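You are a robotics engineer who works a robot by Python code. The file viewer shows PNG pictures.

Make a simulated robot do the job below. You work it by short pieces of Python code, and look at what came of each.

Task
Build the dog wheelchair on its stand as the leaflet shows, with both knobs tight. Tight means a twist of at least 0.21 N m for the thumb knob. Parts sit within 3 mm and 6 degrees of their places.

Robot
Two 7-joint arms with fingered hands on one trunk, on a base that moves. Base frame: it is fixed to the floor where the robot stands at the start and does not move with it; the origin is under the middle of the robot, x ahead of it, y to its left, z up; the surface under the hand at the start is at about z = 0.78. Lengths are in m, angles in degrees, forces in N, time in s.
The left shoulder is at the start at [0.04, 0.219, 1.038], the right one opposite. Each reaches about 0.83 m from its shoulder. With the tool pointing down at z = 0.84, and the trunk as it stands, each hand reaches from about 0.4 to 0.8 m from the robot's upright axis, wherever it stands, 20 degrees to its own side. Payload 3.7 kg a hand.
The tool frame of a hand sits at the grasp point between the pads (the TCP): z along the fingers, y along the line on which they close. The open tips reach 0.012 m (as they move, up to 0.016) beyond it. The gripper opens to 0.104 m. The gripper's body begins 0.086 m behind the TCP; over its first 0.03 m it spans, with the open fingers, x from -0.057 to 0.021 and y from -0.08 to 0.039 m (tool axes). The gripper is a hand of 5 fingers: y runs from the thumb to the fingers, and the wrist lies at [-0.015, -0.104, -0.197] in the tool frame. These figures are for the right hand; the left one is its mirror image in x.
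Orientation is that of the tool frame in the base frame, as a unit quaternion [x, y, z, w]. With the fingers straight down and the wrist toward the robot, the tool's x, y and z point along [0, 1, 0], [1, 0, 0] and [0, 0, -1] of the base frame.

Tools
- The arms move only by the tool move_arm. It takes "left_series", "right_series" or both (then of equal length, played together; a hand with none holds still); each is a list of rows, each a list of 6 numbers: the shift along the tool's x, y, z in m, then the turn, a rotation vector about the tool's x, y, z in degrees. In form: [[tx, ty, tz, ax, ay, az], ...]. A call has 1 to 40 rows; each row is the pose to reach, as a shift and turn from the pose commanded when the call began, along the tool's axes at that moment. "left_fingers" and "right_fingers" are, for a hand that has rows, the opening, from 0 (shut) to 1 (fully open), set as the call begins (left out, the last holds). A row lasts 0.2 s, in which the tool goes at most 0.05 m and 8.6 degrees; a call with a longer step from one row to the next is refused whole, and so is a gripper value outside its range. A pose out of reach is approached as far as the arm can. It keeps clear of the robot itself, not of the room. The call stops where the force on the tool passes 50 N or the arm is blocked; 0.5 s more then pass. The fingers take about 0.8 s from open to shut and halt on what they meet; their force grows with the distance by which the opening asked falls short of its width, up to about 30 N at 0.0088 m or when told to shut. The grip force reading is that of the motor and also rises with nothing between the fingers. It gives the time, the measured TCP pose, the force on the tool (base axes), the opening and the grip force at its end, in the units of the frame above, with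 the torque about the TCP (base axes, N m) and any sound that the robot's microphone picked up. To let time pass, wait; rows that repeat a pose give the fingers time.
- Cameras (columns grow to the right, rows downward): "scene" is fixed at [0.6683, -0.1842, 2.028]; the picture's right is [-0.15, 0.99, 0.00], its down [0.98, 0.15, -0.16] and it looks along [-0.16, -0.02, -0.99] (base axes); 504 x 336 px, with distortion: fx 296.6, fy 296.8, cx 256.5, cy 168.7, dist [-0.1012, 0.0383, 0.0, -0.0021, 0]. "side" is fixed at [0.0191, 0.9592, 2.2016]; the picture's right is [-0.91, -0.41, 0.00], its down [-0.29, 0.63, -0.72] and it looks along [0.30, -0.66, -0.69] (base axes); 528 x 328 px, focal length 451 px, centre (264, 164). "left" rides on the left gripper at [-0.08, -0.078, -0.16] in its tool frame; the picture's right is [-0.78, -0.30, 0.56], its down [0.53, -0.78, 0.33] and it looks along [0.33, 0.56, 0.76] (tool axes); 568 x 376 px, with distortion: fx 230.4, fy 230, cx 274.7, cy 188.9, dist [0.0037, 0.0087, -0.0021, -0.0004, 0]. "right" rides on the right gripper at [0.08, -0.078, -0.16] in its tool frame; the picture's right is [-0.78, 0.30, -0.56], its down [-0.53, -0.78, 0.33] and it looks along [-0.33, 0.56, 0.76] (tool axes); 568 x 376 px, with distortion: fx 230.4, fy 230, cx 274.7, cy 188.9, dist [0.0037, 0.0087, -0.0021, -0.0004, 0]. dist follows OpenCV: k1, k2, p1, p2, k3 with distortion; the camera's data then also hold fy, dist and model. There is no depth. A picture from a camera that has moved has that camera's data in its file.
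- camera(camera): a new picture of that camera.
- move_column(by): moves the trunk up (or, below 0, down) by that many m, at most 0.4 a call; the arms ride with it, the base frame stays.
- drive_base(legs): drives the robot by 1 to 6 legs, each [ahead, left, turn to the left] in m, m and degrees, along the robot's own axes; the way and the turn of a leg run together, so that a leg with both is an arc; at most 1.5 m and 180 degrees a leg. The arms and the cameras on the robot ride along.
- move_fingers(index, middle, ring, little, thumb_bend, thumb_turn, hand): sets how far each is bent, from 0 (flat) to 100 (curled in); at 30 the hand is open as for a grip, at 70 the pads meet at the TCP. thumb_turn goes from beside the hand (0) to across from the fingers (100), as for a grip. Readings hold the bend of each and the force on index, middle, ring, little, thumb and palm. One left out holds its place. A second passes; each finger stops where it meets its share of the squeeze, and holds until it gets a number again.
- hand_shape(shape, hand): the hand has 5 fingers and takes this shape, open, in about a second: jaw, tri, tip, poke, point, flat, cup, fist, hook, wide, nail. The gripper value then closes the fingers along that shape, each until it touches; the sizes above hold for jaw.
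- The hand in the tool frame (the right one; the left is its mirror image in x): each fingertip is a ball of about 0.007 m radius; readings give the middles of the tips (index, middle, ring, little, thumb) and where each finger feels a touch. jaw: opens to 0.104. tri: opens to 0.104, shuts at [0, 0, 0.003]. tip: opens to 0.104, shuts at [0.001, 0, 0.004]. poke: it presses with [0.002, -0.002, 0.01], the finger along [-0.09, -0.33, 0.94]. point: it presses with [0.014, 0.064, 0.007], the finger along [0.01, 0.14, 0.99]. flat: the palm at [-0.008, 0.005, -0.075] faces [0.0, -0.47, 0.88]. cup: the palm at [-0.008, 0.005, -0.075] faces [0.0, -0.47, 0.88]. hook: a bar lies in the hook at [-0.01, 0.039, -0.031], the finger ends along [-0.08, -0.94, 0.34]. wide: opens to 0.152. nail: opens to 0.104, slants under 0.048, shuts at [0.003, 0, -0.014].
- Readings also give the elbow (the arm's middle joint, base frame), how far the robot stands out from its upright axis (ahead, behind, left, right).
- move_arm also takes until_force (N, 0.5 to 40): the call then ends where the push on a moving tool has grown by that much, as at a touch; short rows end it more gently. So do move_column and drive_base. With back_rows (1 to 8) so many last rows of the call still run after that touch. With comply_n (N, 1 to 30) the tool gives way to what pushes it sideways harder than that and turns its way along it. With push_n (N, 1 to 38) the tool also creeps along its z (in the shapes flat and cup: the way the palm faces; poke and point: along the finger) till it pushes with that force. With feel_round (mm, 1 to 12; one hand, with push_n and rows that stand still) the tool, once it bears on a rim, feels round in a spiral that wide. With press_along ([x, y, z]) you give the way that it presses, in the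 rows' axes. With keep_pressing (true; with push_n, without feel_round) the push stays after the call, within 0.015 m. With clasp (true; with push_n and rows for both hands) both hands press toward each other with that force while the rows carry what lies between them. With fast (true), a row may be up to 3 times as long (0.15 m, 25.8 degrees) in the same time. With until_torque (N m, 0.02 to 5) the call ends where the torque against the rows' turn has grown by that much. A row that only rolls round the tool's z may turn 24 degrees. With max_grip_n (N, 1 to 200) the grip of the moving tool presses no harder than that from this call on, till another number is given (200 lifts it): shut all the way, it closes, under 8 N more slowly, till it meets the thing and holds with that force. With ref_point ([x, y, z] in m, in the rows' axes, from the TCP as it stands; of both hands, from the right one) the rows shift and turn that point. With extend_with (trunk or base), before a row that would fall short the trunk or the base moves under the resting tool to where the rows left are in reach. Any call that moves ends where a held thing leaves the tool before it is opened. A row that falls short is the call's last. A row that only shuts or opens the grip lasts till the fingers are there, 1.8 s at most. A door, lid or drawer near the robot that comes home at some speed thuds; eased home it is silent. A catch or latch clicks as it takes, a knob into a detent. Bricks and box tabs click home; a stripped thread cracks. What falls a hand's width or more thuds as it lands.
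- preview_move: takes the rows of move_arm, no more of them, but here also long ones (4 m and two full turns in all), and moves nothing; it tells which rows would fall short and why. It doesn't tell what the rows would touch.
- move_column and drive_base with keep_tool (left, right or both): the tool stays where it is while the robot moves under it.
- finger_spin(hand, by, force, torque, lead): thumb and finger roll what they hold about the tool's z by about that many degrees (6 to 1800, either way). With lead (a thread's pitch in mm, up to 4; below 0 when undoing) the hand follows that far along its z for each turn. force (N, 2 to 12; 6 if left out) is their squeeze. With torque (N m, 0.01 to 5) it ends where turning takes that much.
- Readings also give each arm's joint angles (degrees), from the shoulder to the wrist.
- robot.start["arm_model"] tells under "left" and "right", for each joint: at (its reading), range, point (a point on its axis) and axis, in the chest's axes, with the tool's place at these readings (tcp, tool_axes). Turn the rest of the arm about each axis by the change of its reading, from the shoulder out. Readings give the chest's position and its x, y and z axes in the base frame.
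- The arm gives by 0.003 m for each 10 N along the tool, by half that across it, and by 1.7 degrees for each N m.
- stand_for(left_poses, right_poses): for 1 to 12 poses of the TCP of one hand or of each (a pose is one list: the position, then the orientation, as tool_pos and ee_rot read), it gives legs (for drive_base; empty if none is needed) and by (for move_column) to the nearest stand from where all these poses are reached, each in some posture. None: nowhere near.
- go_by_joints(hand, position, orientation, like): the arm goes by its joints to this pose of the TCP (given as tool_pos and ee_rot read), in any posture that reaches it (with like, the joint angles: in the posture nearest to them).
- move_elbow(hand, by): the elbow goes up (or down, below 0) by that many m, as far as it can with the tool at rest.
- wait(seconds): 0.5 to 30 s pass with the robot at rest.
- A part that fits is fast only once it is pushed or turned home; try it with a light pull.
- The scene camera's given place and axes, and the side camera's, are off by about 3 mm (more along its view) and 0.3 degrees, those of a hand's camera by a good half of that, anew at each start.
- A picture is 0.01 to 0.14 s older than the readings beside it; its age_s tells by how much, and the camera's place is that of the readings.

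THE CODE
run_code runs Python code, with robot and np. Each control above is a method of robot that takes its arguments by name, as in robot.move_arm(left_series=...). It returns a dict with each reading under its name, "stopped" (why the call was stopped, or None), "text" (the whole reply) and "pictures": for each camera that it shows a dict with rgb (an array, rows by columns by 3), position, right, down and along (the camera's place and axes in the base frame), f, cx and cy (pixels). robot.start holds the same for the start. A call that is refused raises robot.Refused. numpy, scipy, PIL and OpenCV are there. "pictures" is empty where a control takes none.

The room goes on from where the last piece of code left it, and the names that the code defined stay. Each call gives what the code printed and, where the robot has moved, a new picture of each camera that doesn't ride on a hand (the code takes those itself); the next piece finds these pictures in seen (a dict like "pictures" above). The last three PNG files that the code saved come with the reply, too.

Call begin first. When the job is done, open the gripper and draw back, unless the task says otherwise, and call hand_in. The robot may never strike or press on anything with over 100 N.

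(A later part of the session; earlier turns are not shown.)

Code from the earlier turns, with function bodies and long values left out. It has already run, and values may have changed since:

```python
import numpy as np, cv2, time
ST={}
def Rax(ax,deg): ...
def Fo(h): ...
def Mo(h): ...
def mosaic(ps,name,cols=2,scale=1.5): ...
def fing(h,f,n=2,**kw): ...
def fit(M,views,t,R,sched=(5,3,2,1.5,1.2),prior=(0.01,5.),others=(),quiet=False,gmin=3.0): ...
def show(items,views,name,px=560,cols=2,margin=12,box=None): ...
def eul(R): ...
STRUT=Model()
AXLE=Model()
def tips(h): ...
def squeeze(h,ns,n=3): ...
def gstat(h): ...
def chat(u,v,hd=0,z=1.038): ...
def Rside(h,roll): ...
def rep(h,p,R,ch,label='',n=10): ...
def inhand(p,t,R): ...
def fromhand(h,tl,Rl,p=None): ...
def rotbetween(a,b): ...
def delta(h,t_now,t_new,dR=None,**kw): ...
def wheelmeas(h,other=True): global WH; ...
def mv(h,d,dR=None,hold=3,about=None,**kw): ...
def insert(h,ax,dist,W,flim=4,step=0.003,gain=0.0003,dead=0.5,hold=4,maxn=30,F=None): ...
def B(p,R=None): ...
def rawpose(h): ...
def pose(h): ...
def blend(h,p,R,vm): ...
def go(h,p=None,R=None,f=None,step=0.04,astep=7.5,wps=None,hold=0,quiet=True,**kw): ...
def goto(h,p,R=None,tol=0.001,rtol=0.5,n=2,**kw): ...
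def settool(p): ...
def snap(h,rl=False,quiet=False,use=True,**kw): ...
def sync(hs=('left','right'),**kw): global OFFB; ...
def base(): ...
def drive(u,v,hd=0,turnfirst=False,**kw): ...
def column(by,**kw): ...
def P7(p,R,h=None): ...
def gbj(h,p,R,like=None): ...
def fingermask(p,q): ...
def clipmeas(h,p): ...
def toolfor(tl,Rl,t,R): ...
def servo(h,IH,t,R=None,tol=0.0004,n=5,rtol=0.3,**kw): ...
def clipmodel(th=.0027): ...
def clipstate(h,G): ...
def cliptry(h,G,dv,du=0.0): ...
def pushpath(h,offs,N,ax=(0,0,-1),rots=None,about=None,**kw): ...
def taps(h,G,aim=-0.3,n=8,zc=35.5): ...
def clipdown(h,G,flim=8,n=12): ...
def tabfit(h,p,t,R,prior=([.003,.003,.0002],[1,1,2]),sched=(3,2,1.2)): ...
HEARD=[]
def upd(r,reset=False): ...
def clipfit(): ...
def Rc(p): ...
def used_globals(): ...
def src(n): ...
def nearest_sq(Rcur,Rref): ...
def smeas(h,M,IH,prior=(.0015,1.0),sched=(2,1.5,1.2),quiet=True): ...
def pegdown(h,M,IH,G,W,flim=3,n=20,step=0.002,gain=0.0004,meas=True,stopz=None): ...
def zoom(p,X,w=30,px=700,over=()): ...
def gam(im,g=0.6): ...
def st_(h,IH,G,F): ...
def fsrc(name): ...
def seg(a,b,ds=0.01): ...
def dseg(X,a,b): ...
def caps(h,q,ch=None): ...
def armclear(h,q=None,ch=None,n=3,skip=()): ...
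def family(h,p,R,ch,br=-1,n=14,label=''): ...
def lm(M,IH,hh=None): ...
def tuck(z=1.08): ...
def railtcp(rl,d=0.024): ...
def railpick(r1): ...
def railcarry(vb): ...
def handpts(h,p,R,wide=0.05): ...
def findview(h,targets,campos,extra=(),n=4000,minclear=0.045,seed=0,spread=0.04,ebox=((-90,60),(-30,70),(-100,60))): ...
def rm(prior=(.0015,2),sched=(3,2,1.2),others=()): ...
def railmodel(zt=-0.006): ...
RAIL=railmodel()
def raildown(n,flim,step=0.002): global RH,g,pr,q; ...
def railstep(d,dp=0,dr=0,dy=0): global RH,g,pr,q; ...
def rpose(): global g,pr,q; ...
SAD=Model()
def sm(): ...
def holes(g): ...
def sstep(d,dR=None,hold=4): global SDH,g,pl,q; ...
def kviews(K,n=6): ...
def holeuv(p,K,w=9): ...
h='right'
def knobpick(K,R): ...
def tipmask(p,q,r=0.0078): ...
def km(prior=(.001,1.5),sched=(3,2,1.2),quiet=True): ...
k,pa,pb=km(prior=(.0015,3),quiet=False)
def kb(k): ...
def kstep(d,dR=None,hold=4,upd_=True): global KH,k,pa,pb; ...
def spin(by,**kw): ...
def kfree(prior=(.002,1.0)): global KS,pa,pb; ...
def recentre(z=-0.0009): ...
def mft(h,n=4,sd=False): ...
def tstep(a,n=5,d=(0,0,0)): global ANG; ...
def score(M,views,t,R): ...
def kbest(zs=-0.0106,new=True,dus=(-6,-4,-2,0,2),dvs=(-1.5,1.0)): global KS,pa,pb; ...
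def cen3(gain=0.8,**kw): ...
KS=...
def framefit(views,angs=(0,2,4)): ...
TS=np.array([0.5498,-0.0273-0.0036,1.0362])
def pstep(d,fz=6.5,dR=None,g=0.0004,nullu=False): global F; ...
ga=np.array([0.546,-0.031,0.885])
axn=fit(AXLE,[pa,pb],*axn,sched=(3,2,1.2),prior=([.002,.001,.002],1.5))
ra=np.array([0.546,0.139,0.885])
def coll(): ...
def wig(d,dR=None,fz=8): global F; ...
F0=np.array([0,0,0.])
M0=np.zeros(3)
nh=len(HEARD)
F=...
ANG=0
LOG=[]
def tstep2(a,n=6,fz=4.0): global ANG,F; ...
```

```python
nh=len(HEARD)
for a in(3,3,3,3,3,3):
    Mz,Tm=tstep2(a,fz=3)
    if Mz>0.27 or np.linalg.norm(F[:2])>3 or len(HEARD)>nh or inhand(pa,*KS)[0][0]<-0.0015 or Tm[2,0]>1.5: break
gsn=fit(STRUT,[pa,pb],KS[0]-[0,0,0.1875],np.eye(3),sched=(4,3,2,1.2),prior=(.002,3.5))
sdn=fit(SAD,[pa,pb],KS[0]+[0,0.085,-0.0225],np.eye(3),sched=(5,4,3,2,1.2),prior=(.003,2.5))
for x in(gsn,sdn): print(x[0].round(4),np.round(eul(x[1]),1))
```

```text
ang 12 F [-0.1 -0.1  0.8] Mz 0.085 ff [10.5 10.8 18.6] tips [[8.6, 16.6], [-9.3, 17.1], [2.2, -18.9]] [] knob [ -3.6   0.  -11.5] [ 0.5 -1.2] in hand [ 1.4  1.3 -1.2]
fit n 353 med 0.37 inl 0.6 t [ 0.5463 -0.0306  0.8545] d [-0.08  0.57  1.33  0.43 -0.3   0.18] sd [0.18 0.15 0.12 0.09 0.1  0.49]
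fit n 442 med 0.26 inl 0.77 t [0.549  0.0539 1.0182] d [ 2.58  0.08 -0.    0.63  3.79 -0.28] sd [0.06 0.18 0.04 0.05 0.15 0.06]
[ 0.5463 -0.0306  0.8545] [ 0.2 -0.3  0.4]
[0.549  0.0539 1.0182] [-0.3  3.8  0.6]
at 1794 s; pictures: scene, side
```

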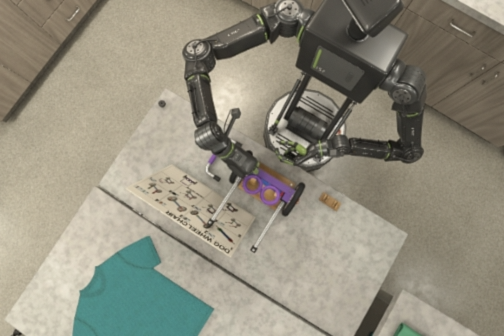

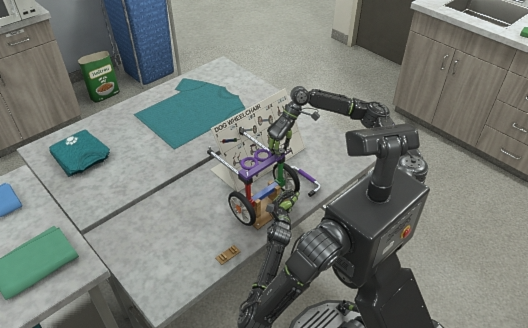

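```python
mv(h,[0,0,0],Rax([0,0,1],2.5),hold=1,about=KS[0],astep=2.5)
fing(h,0.42,4,max_grip_n=8)
kbest(zs=-0.011,dus=(-4,-2,0,2),dvs=(-0.5,))
p0,R0=pose(h)
mv(h,[0,0,0],Rax([0,0,1],12),hold=1,about=KS[0],astep=4);kfree()
KT=np.array([0.0005,0.0005,-0.0018])
cen3(0.9);cen3();
nh=len(HEARD)
squeeze(h,[3,7],3)
F=mv(h,[0,0,-0.0008],hold=3);print(F.round(1))
squeeze(h,[14,21,28],3);F=mv(h,[0,0,0],hold=4);print(F.round(1));kfree();print(HEARD[nh:],eul(pose(h)[1]))
```

```text
knob [ 2.8 -2.  -9.9] [-0.4  0.4] in hand [-4.8  0.3 -4.1] score [1.44 1.43 1.05 1.04]
knob [  2.9  -1.6 -10.2] [-0.2  0.3] in hand [-4.7  0.4 -3.6]
knob [ 2.4 -2.  -9.6] [0.6 1. ] in hand [ 0.4 -0.2 -2.9]
knob [ 2.6 -2.  -9.9] [0.9 1.3] in hand [-0.9  0.  -1.8]
right t 1801.2 z 1.0409 gap 0.023 ff [1.5, 1.5, 0.1, 0.0, 3.0] tips [[9, 20, 4], [-9, 18, 4], [0, -21, 2]] touch [[6.6, 13.9, 3.6], [-6.7, 13.9, 4.2], [1.2, -15.3, 2.6]] F [0.1 0.6 0.5] M [-0.02  0.01  0.01] 
right t 1802.3 z 1.0409 gap 0.0233 ff [4.2, 3.3, 0.0, 0.0, 6.5] tips [[9, 18, 5], [-8, 17, 4], [0, -20, 2]] touch [[7.1, 14.6, 4.2], [-6.5, 13.1, 4.0], [0.6, -15.4, 2.6]] F [ 0.1  1.  -0.4] M [ 0.08 -0.02  0.02] 
[0.2 0.8 0.1]
right t 1803.9 z 1.0402 gap 0.0228 ff [7.2, 6.2, 0.0, 0.0, 12.7] tips [[8, 18, 4], [-9, 17, 3], [0, -20, 2]] touch [[5.8, 13.9, 4.4], [-8.1, 13.4, 2.3], [1.1, -16.0, 2.8]] F [0.3 0.4 0.3] M [ 0.07 -0.    0.1 ] 
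right t 1804.6 z 1.0402 gap 0.0205 ff [9.9, 9.4, 0.0, 0.1, 19.1] tips [[9, 17, 4], [-10, 17, 3], [0, -19, 3]] touch [[5.7, 13.9, 4.3], [-8.0, 13.3, 3.1], [0.6, -13.7, 2.8]] F [ 0.  -0.5  0.3] M [0.03 0.02 0.09] 
right t 1805.3 z 1.0402 gap 0.0186 ff [11.7, 12.4, 0.0, 0.0, 25.7] tips [[10, 17, 4], [-10, 16, 4], [0, -19, 3]] touch [[7.0, 12.8, 4.1], [-9.3, 13.2, 3.8], [0.6, -14.0, 3.4]] F [-0.5 -0.   1.1] M [ 0.04 -0.    0.05] 
[0.3 0.2 0.4]
knob [  2.   -1.3 -10.6] [0.3 0.3] in hand [-0.   0.4 -1.3]
[] [-167.34   -0.35 -179.99]
at 1806 s; pictures: scene, side
```

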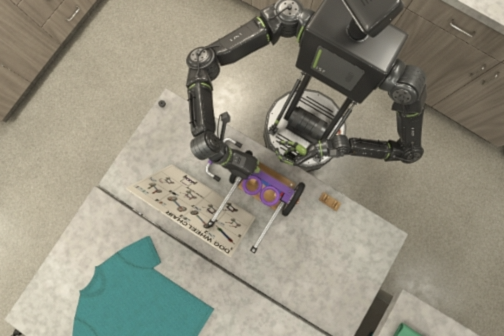

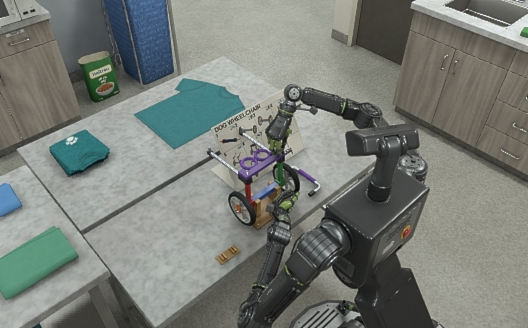

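```python
ANG=0;last=0
for a in(2,2,2,2,2,2,2,2):
    Mz,Tm=tstep2(a,fz=1.5)
    if Mz>0.275 or np.linalg.norm(F[:2])>3 or len(HEARD)>nh or inhand(pa,*KS)[0][0]<-0.002 or Tm[2,0]>1.5 or Mz<last-0.04: break
    last=Mz
```

```text
ang 2 F [-0.7  0.2  2.8] Mz 0.182 ff [16.5 13.6 28.2] tips [[6.8, 18.0], [-10.1, 16.9], [-0.9, -19.7]] [] knob [  3.1  -1.2 -10.6] [0.1 0. ] in hand [-1.   0.2 -1.7]
ang 4 F [-0.5  1.2  1.8] Mz 0.182 ff [16.7 12.2 27.7] tips [[6.7, 18.2], [-11.4, 16.8], [-0.9, -19.7]] [] knob [  2.   -1.1 -11. ] [ 0.9 -0.3] in hand [-0.5  0.6 -1.2]
ang 6 F [-0.4  1.3  2.8] Mz 0.173 ff [16.8 11.9 27.8] tips [[6.7, 18.2], [-12.0, 17.2], [-0.9, -19.7]] [] knob [  1.2  -1.4 -10.9] [ 1.7 -0.6] in hand [-0.4  0.3 -1.6]
ang 8 F [-0.1  0.8  2.8] Mz 0.135 ff [18.9 10.8 27.2] tips [[8.0, 17.4], [-9.0, 15.2], [-0.2, -19.9]] [] knob [ -0.7  -2.2 -10.9] [ 2.  -0.7] in hand [ 1.9  0.3 -1.5]
ang 10 F [-0.9  1.   0.8] Mz 0.207 ff [18.8 11.3 27.6] tips [[7.9, 16.8], [-9.4, 15.0], [-0.8, -18.5]] [] knob [  0.2  -2.1 -10.8] [ 2.1 -1.1] in hand [ 1.6  0.1 -1.4]
ang 12 F [-0.2  1.   1.2] Mz 0.215 ff [20.3 12.7 28.8] tips [[7.4, 17.5], [-7.5, 14.8], [0.3, -19.5]] [] knob [ -1.7  -1.6 -10.8] [ 2.5 -1.2] in hand [ 2.3 -0.3 -1.7]
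ang 14 F [-0.3 -0.1  1. ] Mz 0.273 ff [20.2 11.1 29.4] tips [[7.4, 17.5], [-8.0, 15.5], [-0.7, -18.4]] [] knob [ -1.7  -1.3 -10.8] [ 2.5 -1.2] in hand [ 2.3 -0.1 -1.2]
ang 16 F [-0.8 -2.  -0.1] Mz 0.248 ff [19.1  7.9 27.8] tips [[8.8, 18.3], [-9.4, 13.6], [1.4, -19.2]] [] knob [ -1.4  -0.8 -10.8] [ 2.4 -1.3] in hand [ 2.6 -0.  -1.2]
at 1828 s; pictures: scene, side
```

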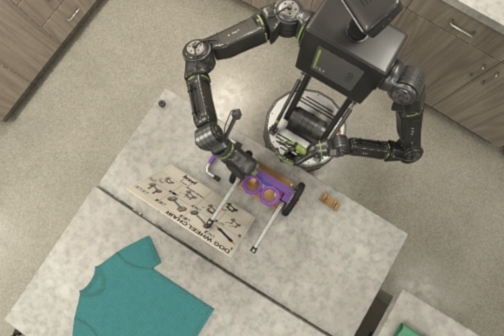

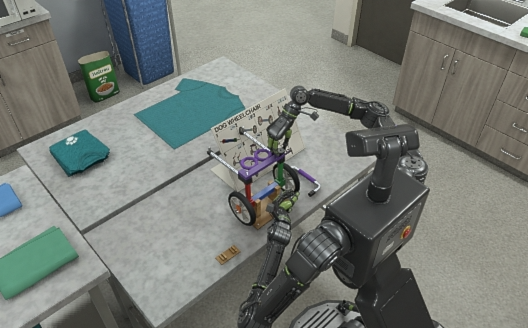

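```python
for a in(-3,-3,-2,-2):
    Mz,Tm=tstep2(a,n=3,fz=1)
    if Mz<0.04: break
fing(h,0.42,4,max_grip_n=8)
kbest(zs=-0.0105,dus=(-4,-2,0,2),dvs=(-1,))
KT=np.array([0.0005,0.0005,-0.0022])
cen3(0.9);cen3();squeeze(h,[3,8,16],3);kfree()
KH=inhand(pa,*KS);print(HEARD[nh:])
def ktrack():
    global KS,KH,pa,pb
    KS,pa,pb=km(prior=(.0012,1.0));KH=inhand(pa,*KS)
    print('knob',((kb(KS)-TS)*1e3).round(1),(KS[1][:2,2]*57.3).round(1),'in hand',(KH[0]*1e3).round(1))
F=mv(h,[-0.002,0,0],hold=3);print(F.round(1));ktrack()
```

```text
ang 13 F [-0.  -1.7  0.7] Mz 0.103 ff [18.6  8.8 27.3] tips [[6.3, 17.9], [-10.8, 12.6], [1.4, -19.2]] [] knob [ -1.7  -1.2 -10.8] [ 2.5 -1.2] in hand [ 2.6 -0.4 -1.2]
ang 10 F [-0.4  0.1  2.8] Mz 0.023 ff [19.7 12.9 27. ] tips [[6.3, 17.9], [-9.4, 13.9], [1.4, -19.2]] [] knob [ -2.4  -0.6 -11.1] [ 2.5 -1.2] in hand [ 3.1  0.2 -1.2]
knob [  2.7  -1.5 -10. ] [-0.3  0.4] in hand [-1.3 -0.3 -2.8] score [1.41 1.4  1.06 1.06]
knob [  2.4  -1.7 -10. ] [0.3 1.3] in hand [ 1.2 -0.1 -2. ]
knob [  2.1  -2.  -10. ] [0.9 1.6] in hand [ 1.   1.4 -3.2]
right t 1836.5 z 1.0396 gap 0.022 ff [1.8, 1.4, 0.1, 0.0, 2.6] tips [[8, 20, 4], [-9, 19, 4], [0, -22, 3]] touch [[7.4, 13.7, 2.8], [-6.5, 13.5, 4.1], [0.9, -15.1, 2.6]] F [ 1.5 -0.4  0.2] M [ 0.05  0.01 -0.02] 
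right t 1837.6 z 1.0396 gap 0.022 ff [5.0, 4.1, 0.1, 0.0, 7.8] tips [[8, 20, 4], [-10, 18, 4], [0, -21, 3]] touch [[7.1, 14.0, 3.8], [-5.9, 12.8, 4.1], [0.5, -14.7, 3.7]] F [ 0.1  1.4 -0.4] M [0.04 0.01 0.04] 
right t 1838.9 z 1.0397 gap 0.0214 ff [9.8, 6.1, 0.1, 0.0, 14.6] tips [[8, 20, 4], [-10, 17, 3], [0, -19, 3]] touch [[7.7, 13.8, 3.9], [-5.8, 13.9, 2.8], [1.7, -13.4, 4.0]] F [-0.   1.6  0.6] M [0.04 0.05 0.01] 
knob [ 0.9 -3.3 -9.9] [1.2 2. ] in hand [ 1.8  0.6 -3.6]
[]
[0.5 2.2 0.2]
knob [ -1.8  -3.4 -10. ] [1.3 2. ] in hand [ 1.9  0.9 -3.3]
at 1840 s; pictures: scene, side
```

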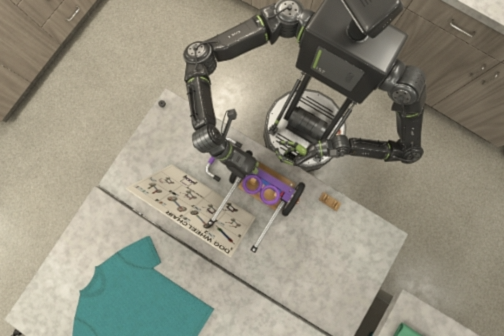

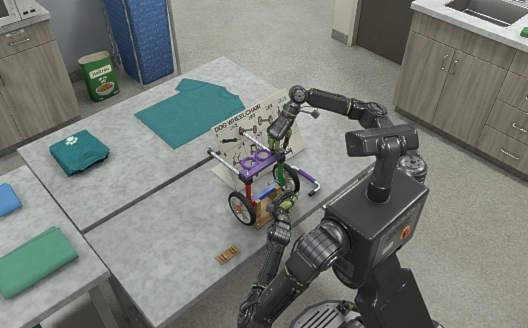

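```python
def liftpush(L,fmax=6):
    global F
    ktrack();z0=kb(KS)[2]
    for i in range(22):
        c=np.clip(np.where(np.abs(F)>0.5,F,0)*[0.5,1,0]*0.0005,-0.0008,0.0008)
        F=mv(h,c+[0,0,0.002 if F[2]>2.5 else min(0.0015,max(0.0006,z0+L-kb(KS)[2]))],hold=3)
        print('F',F.round(1),HEARD[nh:],end=' ');ktrack()
        if len(HEARD)>nh or F[2]<-4.3 or kb(KS)[2]-z0>L-0.0003: break
    for i in range(20):
        c=np.clip(np.where(np.abs(F)>0.5,F,0)*[0.5,1,0]*0.0005,-0.0008,0.0008)
        F=mv(h,c+[0,0,-0.0014],hold=3)
        print('F',F.round(1),HEARD[nh:],end=' ');ktrack()
        if len(HEARD)>nh or F[2]>fmax or np.linalg.norm(F[:2])>2.6: break
F=mv(h,[0,0.0015,0],hold=3);print(F.round(1))
liftpush(0.0065)
```

```text
[0.1 0.7 0. ]
knob [ -2.3  -3.  -10. ] [1.2 2.2] in hand [ 2.4  0.2 -3.3]
F [ 0.3  0.4 -0.2] [] knob [-1.8 -3.  -8.3] [1.5 2.5] in hand [ 2.4  0.2 -3.1]
F [ 0.3  0.5 -3. ] [] knob [-1.4 -2.1 -7.6] [1.8 2.6] in hand [ 2.1  0.5 -2.7]
F [ 0.2  0.5 -3.4] [] knob [-1.7 -1.9 -4.3] [2.2 2.5] in hand [ 2.   0.6 -2.7]
F [ 0.4  0.5 -2.8] [] knob [-1.7 -1.3 -3.4] [2.4 1.9] in hand [ 2.   0.8 -2.3]
F [ 0.2  0.1 -2.2] [] knob [-1.3 -1.4 -4. ] [2.1 1.5] in hand [ 2.1  0.9 -2.5]
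F [ 0.3  0.4 -1.4] [] knob [-1.2 -1.7 -5.5] [2.5 1.3] in hand [ 2.1  0.8 -2.5]
F [ 0.2  0.3 -2.2] [] knob [-1.1 -1.2 -7.6] [2.5 0.9] in hand [ 2.1  0.7 -2.4]
F [ 0.3  0.  -1.7] [] knob [ -1.5  -0.4 -10.7] [3.  0.1] in hand [ 1.9  0.9 -1.8]
F [ 0.4  0.  -1.4] [] knob [ -1.1  -1.  -11. ] [ 3.5 -0.1] in hand [ 1.9  0.6 -2. ]
F [-0.  -0.2  1.3] [] knob [ -1.2  -0.2 -11.3] [ 3.4 -0.3] in hand [ 1.8  0.7 -2.2]
F [-0.2 -0.6  4.3] [] knob [ -1.4  -0.1 -11.4] [ 3.3 -0.2] in hand [ 1.7  0.6 -2.3]
F [ 0.1 -0.4  5.7] [] knob [ -1.5  -0.4 -11.2] [ 2.8 -0.5] in hand [ 1.6  0.3 -2.9]
F [-0.   0.1  6.7] [] knob [ -1.3  -0.5 -11.2] [ 2.6 -1.1] in hand [ 1.7  0.2 -3.3]
at 1853 s; pictures: scene, side
```

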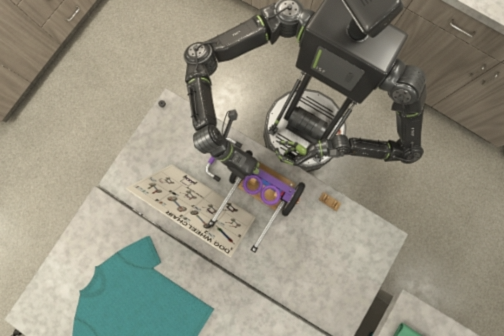

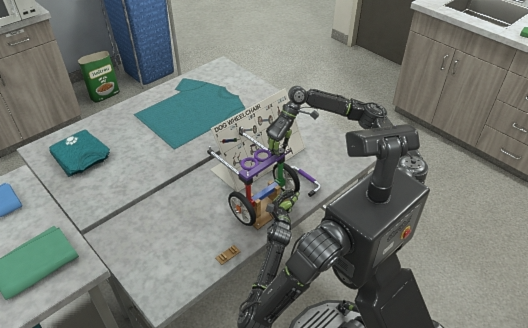

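```python
liftpush(0.011)
```

```text
knob [ -1.2  -0.5 -11.1] [ 2.2 -1.3] in hand [ 1.8  0.1 -3.3]
F [0.6 0.1 6. ] [] knob [ -1.9  -0.5 -11. ] [ 1.8 -1.6] in hand [ 1.8  0.1 -3.2]
F [0.7 0.3 2.8] [] knob [ -2.   -0.6 -11. ] [ 1.6 -1.7] in hand [ 2.2  0.2 -3. ]
F [ 0.6 -0.4 -0.7] [] knob [ -1.9  -0.3 -10.9] [ 1.6 -1.9] in hand [ 2.2  0.1 -2.7]
F [ 0.5 -0.4 -2. ] [] knob [ -1.7   0.2 -10.2] [ 2.1 -1.4] in hand [ 2.   0.3 -2.3]
F [ 0.6  0.5 -2.7] [] knob [-1.9 -0.3 -7.9] [ 2.3 -1. ] in hand [ 2.1  0.3 -2.5]
F [ 0.1 -0.  -2.7] [] knob [-1.4  0.1 -7. ] [ 2.2 -0.7] in hand [ 2.3  0.8 -2.2]
F [ 0.5 -0.2 -3.6] [] knob [-1.8 -0.2 -5.7] [ 2.7 -0.2] in hand [ 2.4  0.9 -2.1]
F [ 0.4 -0.4 -3.5] [] knob [-1.5  0.1 -4.1] [ 2.1 -0.2] in hand [ 2.5  0.8 -2.4]
F [ 0.4 -0.9 -3.5] [] knob [-1.7  0.4 -2.6] [ 1.5 -0.3] in hand [ 2.5  0.8 -2.4]
F [ 0.2  0.3 -2.6] [] knob [-0.9 -0.2  0. ] [1.5 0.2] in hand [ 2.6  0.9 -2.4]
F [ 0.2  0.5 -2.4] [] knob [-0.9 -0.4 -2. ] [1.8 0.4] in hand [ 2.5  0.9 -2.4]
F [ 0.2  0.1 -1.9] [] knob [-1.2 -0.3 -2.8] [1.8 0. ] in hand [ 2.6  0.8 -2.6]
F [ 0.6 -0.6 -1.3] [] knob [-1.1 -0.3 -3.8] [ 1.9 -0. ] in hand [ 2.4  0.5 -2.6]
F [ 0.3  0.6 -2. ] [] knob [-0.9 -0.7 -5.1] [2.2 0. ] in hand [ 2.3  0.6 -2.4]
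F [ 0.2  0.6 -2.2] [] knob [-2.  -0.5 -6.1] [ 2.3 -0. ] in hand [ 2.3  0.7 -2.3]
F [ 0.3 -0.  -1.7] [] knob [-1.6 -0.2 -8.4] [2.7 0. ] in hand [ 2.2  0.7 -2.2]
F [ 0.1  0.7 -1.4] [] knob [-1.3 -0.5 -9.9] [ 3.1 -0.3] in hand [ 2.2  0.8 -2.1]
F [ 0.6 -0.  -1.7] [] knob [ -1.3  -0.4 -10.8] [ 3.5 -0.5] in hand [ 2.2  0.7 -2.1]
F [ 0.2 -0.8 -0.2] [] knob [ -1.   -0.4 -10.9] [ 3.9 -0.4] in hand [ 2.1  0.2 -2.1]
F [ 0.1 -1.3  2.7] [] knob [ -1.2  -0.5 -11.1] [ 3.6 -0.4] in hand [ 2.1  0.1 -2.5]
F [-0.1 -0.4  4.6] [] knob [ -1.1  -0.5 -11.1] [ 2.8 -0.6] in hand [ 2.2  0.3 -2.9]
F [ 0.1 -0.3  6.6] [] knob [ -1.2  -0.5 -11.2] [ 2.1 -1.2] in hand [ 2.2  0.3 -3.1]
at 1874 s; pictures: scene, side
```

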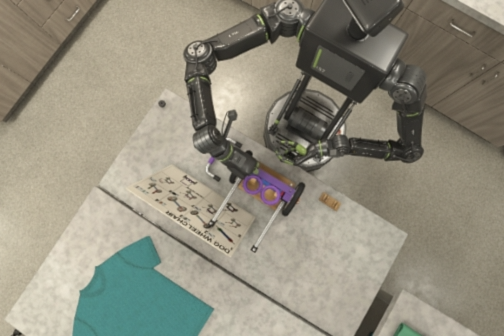

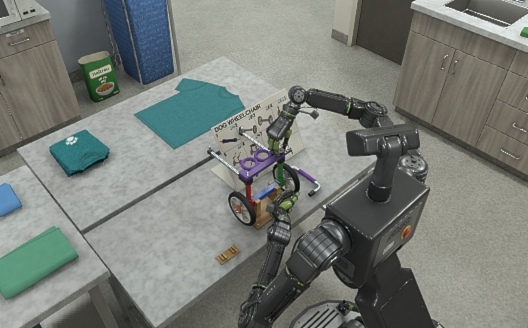

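```python
ra1=fit(RAIL,[pa,pb],np.array([0.548,-0.0315,0.998]),Rax([0,1,0],2),sched=(6,4,3,2,1.2),prior=(.002,3))
gsn=fit(STRUT,[pa,pb],KS[0]-[0,0,0.1875],np.eye(3),sched=(4,3,2,1.2),prior=(.002,3.5),others=[(RAIL,*ra1)])
sdn=fit(SAD,[pa,pb],KS[0]+[0,0.085,-0.0225],np.eye(3),sched=(5,4,3,2,1.2),prior=(.003,2.5))
axn=fit(AXLE,[pa,pb],*axn,sched=(3,2,1.2),prior=([.002,.001,.002],1.5))
for x in(ra1,gsn,sdn,axn): print(x[0].round(4),np.round(eul(x[1]),1))
show([(RAIL,*ra1),(STRUT,*gsn),(SAD,*sdn),(AXLE,*axn)],[pa,pb],'a.png',px=800,box=([0.58,0.0,0.96],0.34))
ANG=0
for a in(-1.5,-1.5,-1.5,-1.5):
    Mz,Tm=tstep2(a,n=4,fz=5)
    if Mz<-0.10 or len(HEARD)>nh: break
```

```text
fit n 312 med 0.33 inl 0.65 t [ 0.5476 -0.0306  0.9954] d [-0.38  0.92 -2.61 -0.01  0.54 -0.01] sd [0.12 0.09 0.09 0.36 0.06 0.06]
fit n 296 med 0.38 inl 0.56 t [ 0.5457 -0.0306  0.8544] d [-3.52  1.12  0.91  0.27  0.47  1.28] sd [0.19 0.17 0.15 0.1  0.13 0.58]
fit n 419 med 0.26 inl 0.65 t [0.548  0.0566 1.018 ] d [-1.22  3.28 -0.56  0.2   4.1   0.61] sd [0.06 0.22 0.05 0.06 0.17 0.06]
fit n 309 med 0.36 inl 0.61 t [0.5451 0.0532 0.8665] d [-0.69 -0.21  0.5   0.23  0.94  0.17] sd [0.11 0.09 0.14 0.09 0.36 0.07]
[ 0.5476 -0.0306  0.9954] [-0.   2.5 -0. ]
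[ 0.5457 -0.0306  0.8544] [1.3 0.5 0.3]
[0.548  0.0566 1.018 ] [0.6 4.1 0.2]
[0.5451 0.0532 0.8665] [-0.2  1.   0.3]
ang -1.5 F [ 0.2 -0.7  5.7] Mz 0.003 ff [11.7  6.8 16.2] tips [[7.6, 18.4], [-9.1, 15.6], [0.2, -19.1]] [] knob [ -1.4  -0.2 -11.1] [ 2.  -1.3] in hand [ 2.5  0.4 -3.1]
ang -3.0 F [0.1 0.2 6. ] Mz -0.058 ff [11.4  7.7 15.9] tips [[7.6, 18.4], [-9.1, 15.6], [0.2, -19.1]] [] knob [ -1.6  -0.5 -11.1] [ 2.1 -1.4] in hand [ 2.4  0.5 -3.1]
ang -4.5 F [-0.  -0.3  5.7] Mz -0.122 ff [11.3  6.2 15.1] tips [[8.7, 18.0], [-9.1, 15.6], [0.2, -19.1]] [] knob [ -1.8  -0.9 -11.4] [ 2.3 -1.4] in hand [ 2.9  0.6 -3.2]
at 1880 s; pictures: scene, side, a.png
```

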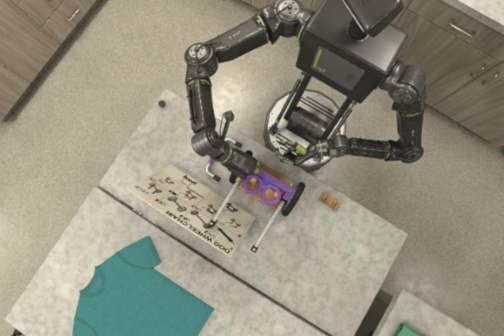

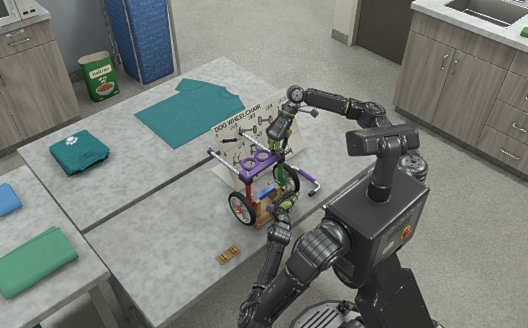

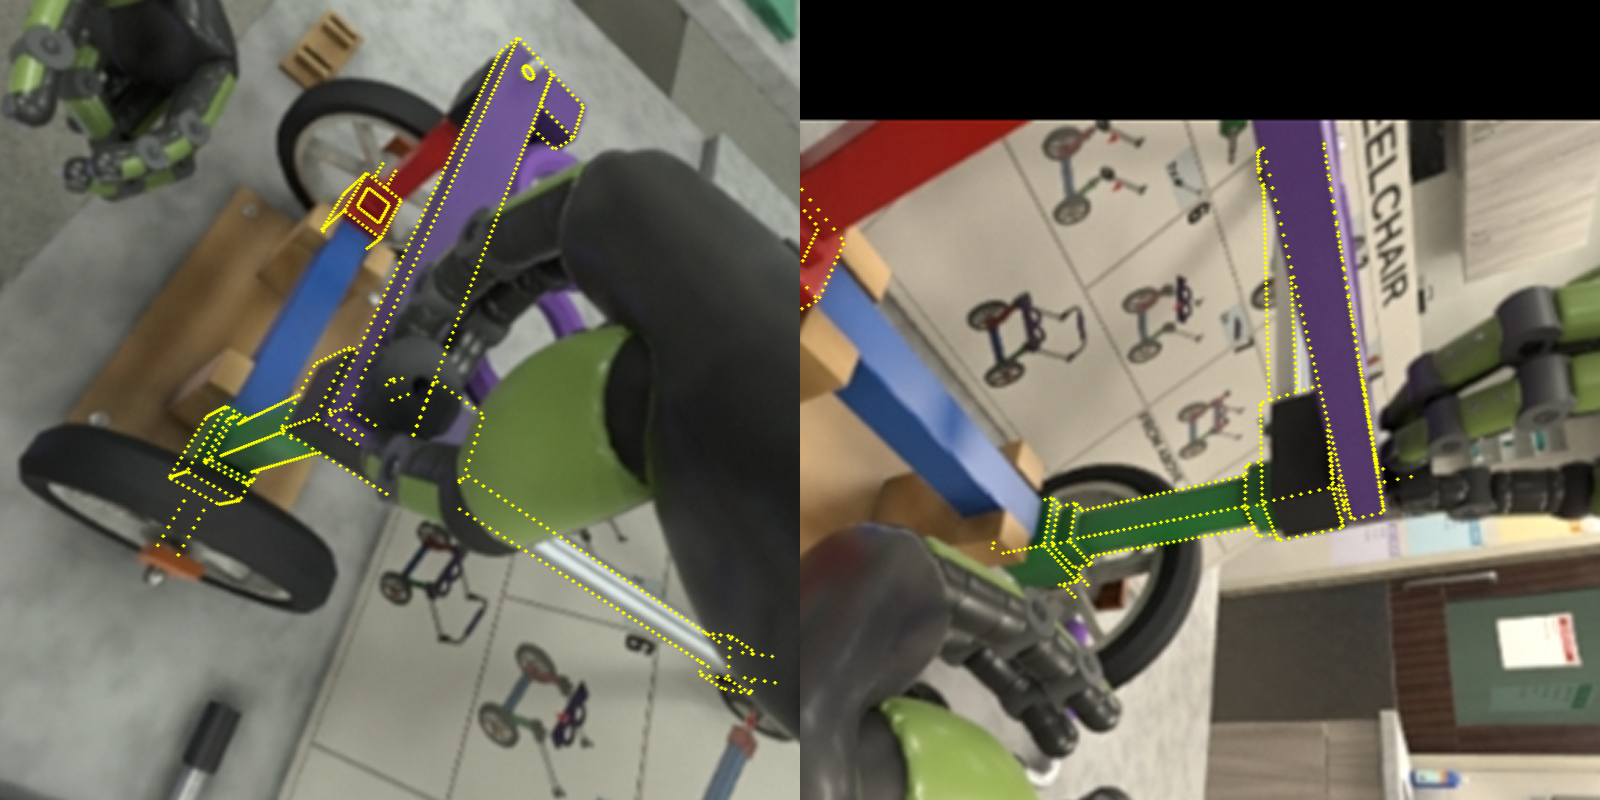

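```python
Mz,Tm=tstep2(1.0,n=3,fz=2)
def sweep(ds,fz):
    global F
    for d in ds:
        d=np.array(d)*1e-3
        c=np.array([0,np.clip(F[1]*0.0004,-0.0006,0.0006) if (d[1]==0 and abs(F[1])>0.5) else 0,np.clip((F[2]-fz)*0.0004,-0.0012,0.0012)])
        F=mv(h,d+c,hold=3);print('F',F.round(1),'M',Mo(h).round(2),HEARD[nh:],end=' ');ktrack()
        if len(HEARD)>nh: return True
        if np.linalg.norm(F[:2])>2.6: print('side');return False
    return False
ok=sweep([[-1,0,0]]*4+[[1.2,0,0]]*7+[[-1.2,0,0]]*3,1.0)
```

```text
ang -3.5 F [-0.3  0.3  5.7] Mz -0.150 ff [11.   5.8 14.9] tips [[9.9, 17.7], [-9.1, 15.6], [0.2, -19.1]] [] knob [ -1.1  -0.3 -11.3] [ 2.2 -1.5] in hand [ 2.9  0.4 -3.2]
F [ 0.7 -0.5  5. ] M [ 0.03  0.   -0.13] [] knob [ -1.9  -0.6 -11.3] [ 2. -1.] in hand [ 2.7  0.3 -3. ]
F [1.1 0.2 2.4] M [ 0.03 -0.04 -0.14] [] knob [ -3.4  -0.5 -11.7] [ 1.8 -1. ] in hand [ 2.7  0.4 -2.7]
F [1.  0.7 1.6] M [ 0.02 -0.01 -0.12] [] knob [ -5.1  -1.2 -11.4] [ 2.1 -1.7] in hand [ 2.9  0.2 -2.8]
F [0.9 0.4 0.1] M [ 0.04 -0.03 -0.12] [] knob [ -4.5  -1.  -11.4] [ 2.2 -2. ] in hand [ 2.9  0.1 -2.1]
F [ 1.3  0.2 -1.3] M [ 0.04 -0.02 -0.08] [] knob [ -4.2  -0.8 -11.5] [ 1.9 -2.4] in hand [ 2.7  0.2 -1.9]
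F [ 0.8  0.1 -0.2] M [ 0.01 -0.04 -0.12] [] knob [ -2.6  -0.4 -11.3] [ 1.8 -2.3] in hand [ 2.9  0.1 -2.6]
F [ 0.3 -0.4  1.8] M [ 0.07 -0.   -0.07] [] knob [ -1.8  -0.3 -11.2] [ 1.7 -2.2] in hand [ 2.9  0.  -2.9]
F [ 0.2 -0.4  2.7] M [ 0.03 -0.02 -0.06] [] knob [ -0.8   0.1 -11.2] [ 2.  -2.4] in hand [ 3.   0.1 -2.9]
F [-0.2 -0.8  3. ] M [ 0.    0.02 -0.05] [] knob [ -0.4  -0.5 -10.9] [ 2.2 -2.2] in hand [ 3.1 -0.1 -3.5]
F [-0.2  0.5  1.3] M [-0.01  0.03 -0.03] [] knob [  1.2  -0.8 -10.8] [ 2.5 -2. ] in hand [ 3.  -0.1 -3. ]
F [-0.4  0.6 -0.9] M [-0.02 -0.01 -0.09] [] knob [  2.6  -0.9 -10.6] [ 2.4 -2. ] in hand [ 3.1 -0.2 -2.8]
F [ 0.3  0.6 -0.6] M [ 0.04 -0.03 -0.07] [] knob [  1.8  -0.7 -10.7] [ 2.5 -1.6] in hand [ 3.  -0.  -2.9]
F [0.3 0.6 1.7] M [ 0.04  0.02 -0.07] [] knob [  0.5  -0.5 -10.8] [ 2.1 -1.9] in hand [ 3.1 -0.1 -3.2]
F [0.2 0.8 2.4] M [ 0.03 -0.02 -0.05] [] knob [  0.4  -0.5 -10.8] [ 2.  -2.2] in hand [ 3.1 -0.2 -3.3]
at 1894 s; pictures: scene, side
```

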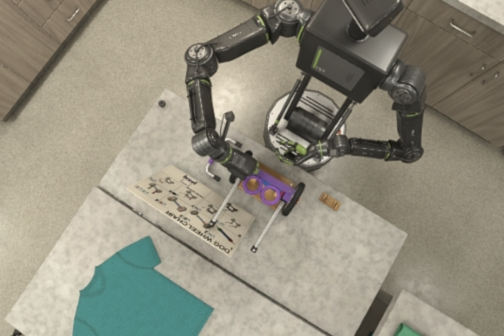

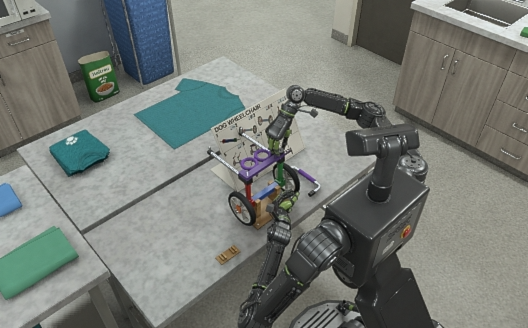

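```python
for a in(1.5,1.5):
    Mz,Tm=tstep2(a,n=4,fz=1)
    if Mz>-0.01: break
F=mv(h,[-0.003,0,0],hold=3);print(F.round(1))
liftpush(0.0148,fmax=4)
```

```text
ang -2.0 F [ 0.  -0.3  2.7] Mz -0.010 ff [11.   6.  15.8] tips [[8.9, 18.3], [-9.4, 14.3], [0.8, -19.7]] [] knob [  0.7  -0.6 -10.9] [ 2.  -1.7] in hand [ 2.8 -0.2 -3.3]
ang -0.5 F [-0.1 -0.8  1.2] Mz 0.012 ff [10.8  6.1 15.9] tips [[8.9, 18.3], [-9.4, 14.3], [-0.4, -20.1]] [] knob [  0.1  -0.9 -10.8] [ 2.1 -1.4] in hand [ 2.5 -0.1 -2.7]
[ 0.5 -0.5  1.2]
knob [ -3.4  -0.5 -11.2] [ 2.2 -2.3] in hand [ 2.7 -0.5 -2.8]
F [ 0.3  0.6 -1.1] [] knob [ -3.6  -1.4 -11.2] [ 2.1 -2.4] in hand [ 2.6 -0.4 -2.3]
F [ 0.3  0.1 -2.7] [] knob [ -4.3  -1.5 -10. ] [ 2.8 -1.4] in hand [ 2.6 -0.3 -2.1]
F [ 0.4  0.6 -2.7] [] knob [-4.3 -1.1 -7.8] [ 2.  -1.2] in hand [ 2.8 -0.4 -2.4]
F [ 0.7  0.3 -2.5] [] knob [-4.3 -0.8 -5.6] [ 1.7 -0.9] in hand [ 2.8 -0.4 -2.5]
F [ 0.5 -0.4 -3.3] [] knob [-2.8  0.2 -4.2] [ 2.  -0.4] in hand [ 2.8 -0.5 -2.6]
F [-0.1  0.3 -2.6] [] knob [-2.3 -0.2 -1.9] [ 1.5 -0.3] in hand [ 3.1 -0.4 -2.8]
F [ 0.2 -0.3 -2.6] [] knob [-2.4 -0.2 -1. ] [ 1.  -0.3] in hand [ 3.2 -0.5 -2.8]
F [ 0.3 -0.  -2.7] [] knob [-2.9 -0.5  0.5] [ 0.6 -0.3] in hand [ 3.3 -0.4 -2.7]
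F [ 0.2 -0.5 -3.4] [] knob [-3.3  0.   1.6] [ 0.5 -0.2] in hand [ 3.4 -0.5 -2.8]
F [ 0.4 -0.4 -3.4] [] knob [-3.5 -0.5  3.2] [0.4 0.4] in hand [ 3.4 -0.4 -2.8]
F [ 0.4 -0.6 -3.4] [] knob [-3.7 -0.7  3.3] [0.5 0.9] in hand [ 3.4 -0.5 -2.9]
F [ 0.3 -0.5 -2. ] [] knob [-3.4 -0.5  2.5] [0.4 0.5] in hand [ 3.4 -0.5 -2.9]
F [ 0.5 -0.6 -1.9] [] knob [-3.3 -0.1  0.7] [0.  0.1] in hand [ 3.4 -0.5 -2.9]
F [ 0.1 -0.6 -1.8] [] knob [-3.  -0.1 -1. ] [ 0.5 -0.3] in hand [ 3.3 -0.3 -2.8]
F [ 0.2 -1.1 -1.7] [] knob [-3.7 -0.  -1.9] [ 0.7 -0.4] in hand [ 3.3 -0.3 -2.7]
F [ 0.4  0.1 -2.1] [] knob [-3.  -0.4 -3.9] [ 1.  -0.4] in hand [ 3.3 -0.1 -2.7]
F [ 0.9  0.7 -1.8] [] knob [-3.4 -0.8 -5.2] [ 1.7 -0.6] in hand [ 3.2 -0.1 -2.5]
F [ 0.3  0.3 -2.2] [] knob [-3.1 -0.1 -6.5] [ 2.1 -0.5] in hand [ 3.1  0.  -2.4]
F [ 0.8  0.3 -1.9] [] knob [-3.7 -0.6 -8.8] [ 2.3 -0.8] in hand [ 3.2 -0.1 -2.5]
F [ 0.3  0.2 -2.4] [] knob [-3.2 -0.9 -9.6] [ 2.7 -0.6] in hand [ 3.1  0.  -2.3]
   **  heard : snap
F [ 0.4  1.6 -2.6] [(1917.6, 'snap')] knob [ -2.6  -0.5 -10.8] [ 3.2 -0.8] in hand [ 3.   0.6 -2.1]
at 1918 s; pictures: scene, side
```

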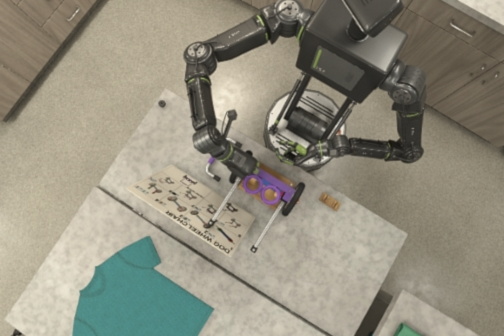

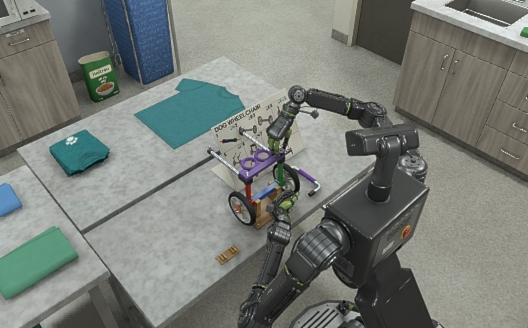

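```python
nh=len(HEARD)
for i in range(5):
    c=np.clip(np.where(np.abs(F)>0.6,F,0)*[0.5,1,0]*0.0004,-0.0006,0.0006)
    F=mv(h,c+[0,0,-0.001],hold=3);print(F.round(1),HEARD[nh:])
    if F[2]>2: break
fing(h,0.42,4,max_grip_n=8);gstat(h)
mv(h,[0,0,0.03],hold=1,step=0.008)
kbest(zs=-0.0105,dus=(-4,-2,0,2),dvs=(-1,))
sdn,axn=framefit([pa,pb],(0,))
mosaic([gam(zoom(pb,ga,25)),gam(zoom(pb,ra,40))],'a.png',2,1);print(HEARD[-3:])
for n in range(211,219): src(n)
```

```text
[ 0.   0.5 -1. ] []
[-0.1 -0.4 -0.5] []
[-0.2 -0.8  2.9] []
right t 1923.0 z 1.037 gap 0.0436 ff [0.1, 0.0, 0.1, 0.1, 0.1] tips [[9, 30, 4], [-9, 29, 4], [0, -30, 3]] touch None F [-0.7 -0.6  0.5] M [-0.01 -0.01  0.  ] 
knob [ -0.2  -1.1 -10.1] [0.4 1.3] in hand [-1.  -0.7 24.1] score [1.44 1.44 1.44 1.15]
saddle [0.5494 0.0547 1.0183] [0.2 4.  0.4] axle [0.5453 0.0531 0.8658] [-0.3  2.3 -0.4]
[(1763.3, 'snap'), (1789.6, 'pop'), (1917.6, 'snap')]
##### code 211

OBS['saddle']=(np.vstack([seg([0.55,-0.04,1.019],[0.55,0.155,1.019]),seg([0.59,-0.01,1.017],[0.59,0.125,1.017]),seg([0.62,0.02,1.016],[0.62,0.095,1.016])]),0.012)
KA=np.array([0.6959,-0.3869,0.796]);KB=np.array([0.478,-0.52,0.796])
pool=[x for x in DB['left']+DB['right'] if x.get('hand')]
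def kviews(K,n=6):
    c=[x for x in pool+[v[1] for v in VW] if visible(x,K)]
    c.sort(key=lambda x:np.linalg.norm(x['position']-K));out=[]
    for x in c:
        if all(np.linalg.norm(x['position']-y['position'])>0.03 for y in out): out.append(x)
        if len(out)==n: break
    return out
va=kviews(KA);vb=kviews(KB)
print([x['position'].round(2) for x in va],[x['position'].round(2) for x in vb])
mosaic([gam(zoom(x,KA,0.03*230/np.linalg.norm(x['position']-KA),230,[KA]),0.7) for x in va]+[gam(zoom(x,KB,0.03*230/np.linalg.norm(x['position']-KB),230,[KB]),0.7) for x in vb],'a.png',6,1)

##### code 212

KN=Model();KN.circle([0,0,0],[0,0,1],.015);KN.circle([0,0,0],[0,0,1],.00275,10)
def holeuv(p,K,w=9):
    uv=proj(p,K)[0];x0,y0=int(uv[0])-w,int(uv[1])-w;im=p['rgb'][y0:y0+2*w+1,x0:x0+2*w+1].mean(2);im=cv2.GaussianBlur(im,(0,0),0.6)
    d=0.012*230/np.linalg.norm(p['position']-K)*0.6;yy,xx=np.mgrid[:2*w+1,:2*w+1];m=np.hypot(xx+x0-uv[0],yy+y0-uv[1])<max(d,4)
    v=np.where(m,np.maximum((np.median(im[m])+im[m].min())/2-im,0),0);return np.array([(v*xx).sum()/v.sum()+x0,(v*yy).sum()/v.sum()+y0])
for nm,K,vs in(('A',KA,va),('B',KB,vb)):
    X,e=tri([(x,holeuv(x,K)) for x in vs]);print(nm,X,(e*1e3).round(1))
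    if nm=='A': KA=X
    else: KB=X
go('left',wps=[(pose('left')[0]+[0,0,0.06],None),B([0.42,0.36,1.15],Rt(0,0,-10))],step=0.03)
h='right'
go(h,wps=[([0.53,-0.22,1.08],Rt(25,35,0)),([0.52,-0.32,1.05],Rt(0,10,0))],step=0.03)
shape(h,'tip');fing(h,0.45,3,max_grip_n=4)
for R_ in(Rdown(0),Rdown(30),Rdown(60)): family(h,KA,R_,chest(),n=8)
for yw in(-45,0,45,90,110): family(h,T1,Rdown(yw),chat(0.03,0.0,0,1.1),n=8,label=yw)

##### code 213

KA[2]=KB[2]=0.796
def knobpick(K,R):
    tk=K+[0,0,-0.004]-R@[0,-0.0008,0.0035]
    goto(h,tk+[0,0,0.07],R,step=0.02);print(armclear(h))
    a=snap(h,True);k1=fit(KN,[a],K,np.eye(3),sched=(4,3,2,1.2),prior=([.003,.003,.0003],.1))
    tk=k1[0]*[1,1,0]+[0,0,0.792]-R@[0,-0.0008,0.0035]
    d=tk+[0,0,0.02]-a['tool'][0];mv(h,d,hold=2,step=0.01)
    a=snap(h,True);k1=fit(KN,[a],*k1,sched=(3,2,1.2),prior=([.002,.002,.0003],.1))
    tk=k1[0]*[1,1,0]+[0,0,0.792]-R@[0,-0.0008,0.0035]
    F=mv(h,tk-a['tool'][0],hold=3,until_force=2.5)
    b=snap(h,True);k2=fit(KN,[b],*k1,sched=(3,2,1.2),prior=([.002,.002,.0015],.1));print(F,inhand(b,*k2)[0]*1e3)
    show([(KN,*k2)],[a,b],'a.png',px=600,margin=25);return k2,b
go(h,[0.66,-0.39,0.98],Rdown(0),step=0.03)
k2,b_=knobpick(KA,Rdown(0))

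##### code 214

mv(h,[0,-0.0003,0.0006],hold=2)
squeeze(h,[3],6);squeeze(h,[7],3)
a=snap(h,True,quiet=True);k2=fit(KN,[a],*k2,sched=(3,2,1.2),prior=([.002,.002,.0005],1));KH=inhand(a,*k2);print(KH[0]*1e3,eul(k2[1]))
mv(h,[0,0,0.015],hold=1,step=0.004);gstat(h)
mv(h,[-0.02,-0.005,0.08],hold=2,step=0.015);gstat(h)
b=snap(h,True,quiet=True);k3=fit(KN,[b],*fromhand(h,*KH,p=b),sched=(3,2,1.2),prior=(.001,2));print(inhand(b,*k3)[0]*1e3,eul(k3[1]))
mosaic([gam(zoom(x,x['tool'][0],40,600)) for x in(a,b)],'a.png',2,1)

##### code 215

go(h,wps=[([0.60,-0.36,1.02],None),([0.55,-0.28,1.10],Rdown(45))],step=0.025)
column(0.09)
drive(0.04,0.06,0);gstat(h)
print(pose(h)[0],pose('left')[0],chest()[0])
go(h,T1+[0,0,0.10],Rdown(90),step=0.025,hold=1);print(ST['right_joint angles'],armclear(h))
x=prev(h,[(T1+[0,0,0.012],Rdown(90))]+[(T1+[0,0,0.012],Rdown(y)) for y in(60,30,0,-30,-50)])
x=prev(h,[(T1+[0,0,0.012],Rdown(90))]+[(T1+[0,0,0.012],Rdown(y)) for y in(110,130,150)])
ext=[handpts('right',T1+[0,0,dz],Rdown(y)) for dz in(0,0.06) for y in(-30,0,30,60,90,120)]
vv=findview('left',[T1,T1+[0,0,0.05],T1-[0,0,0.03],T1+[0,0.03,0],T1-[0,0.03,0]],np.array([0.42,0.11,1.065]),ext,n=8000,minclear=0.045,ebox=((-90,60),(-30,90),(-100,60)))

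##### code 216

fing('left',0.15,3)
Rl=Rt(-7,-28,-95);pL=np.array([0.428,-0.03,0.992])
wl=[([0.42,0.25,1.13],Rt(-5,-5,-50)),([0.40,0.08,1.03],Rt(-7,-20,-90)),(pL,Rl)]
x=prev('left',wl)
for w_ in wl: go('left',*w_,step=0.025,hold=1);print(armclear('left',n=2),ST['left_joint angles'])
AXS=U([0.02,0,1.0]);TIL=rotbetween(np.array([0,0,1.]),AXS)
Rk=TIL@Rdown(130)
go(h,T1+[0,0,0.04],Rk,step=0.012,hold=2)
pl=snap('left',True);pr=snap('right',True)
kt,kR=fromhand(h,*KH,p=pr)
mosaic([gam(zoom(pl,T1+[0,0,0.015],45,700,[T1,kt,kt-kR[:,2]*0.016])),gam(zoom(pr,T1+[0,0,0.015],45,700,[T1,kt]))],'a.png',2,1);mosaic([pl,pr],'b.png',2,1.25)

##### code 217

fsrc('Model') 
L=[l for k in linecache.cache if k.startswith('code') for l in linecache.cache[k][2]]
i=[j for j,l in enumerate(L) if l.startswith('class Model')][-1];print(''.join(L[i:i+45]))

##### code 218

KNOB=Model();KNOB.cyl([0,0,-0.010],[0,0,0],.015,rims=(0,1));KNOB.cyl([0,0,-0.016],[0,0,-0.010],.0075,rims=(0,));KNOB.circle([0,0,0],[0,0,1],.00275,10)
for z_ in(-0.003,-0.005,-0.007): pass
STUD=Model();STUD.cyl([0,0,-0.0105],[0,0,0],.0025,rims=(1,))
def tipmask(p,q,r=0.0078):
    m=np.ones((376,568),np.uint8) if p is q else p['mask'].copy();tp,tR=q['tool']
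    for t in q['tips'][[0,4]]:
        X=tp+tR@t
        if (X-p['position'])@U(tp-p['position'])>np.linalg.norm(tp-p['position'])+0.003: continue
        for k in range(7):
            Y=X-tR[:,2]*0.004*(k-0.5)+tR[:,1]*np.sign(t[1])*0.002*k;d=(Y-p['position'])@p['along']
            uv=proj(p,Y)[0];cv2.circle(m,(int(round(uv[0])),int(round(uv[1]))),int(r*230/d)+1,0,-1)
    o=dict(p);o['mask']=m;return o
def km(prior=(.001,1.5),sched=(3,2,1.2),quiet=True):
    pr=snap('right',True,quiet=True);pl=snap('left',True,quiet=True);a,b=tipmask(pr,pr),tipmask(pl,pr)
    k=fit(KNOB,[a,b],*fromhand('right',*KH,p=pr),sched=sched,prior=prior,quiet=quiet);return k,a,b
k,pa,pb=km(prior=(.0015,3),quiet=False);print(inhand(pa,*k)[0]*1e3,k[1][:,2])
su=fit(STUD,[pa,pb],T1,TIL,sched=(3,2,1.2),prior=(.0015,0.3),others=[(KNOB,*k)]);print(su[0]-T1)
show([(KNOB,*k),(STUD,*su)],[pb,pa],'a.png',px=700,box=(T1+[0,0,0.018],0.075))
at 1924 s; pictures: scene, side, a.png
```

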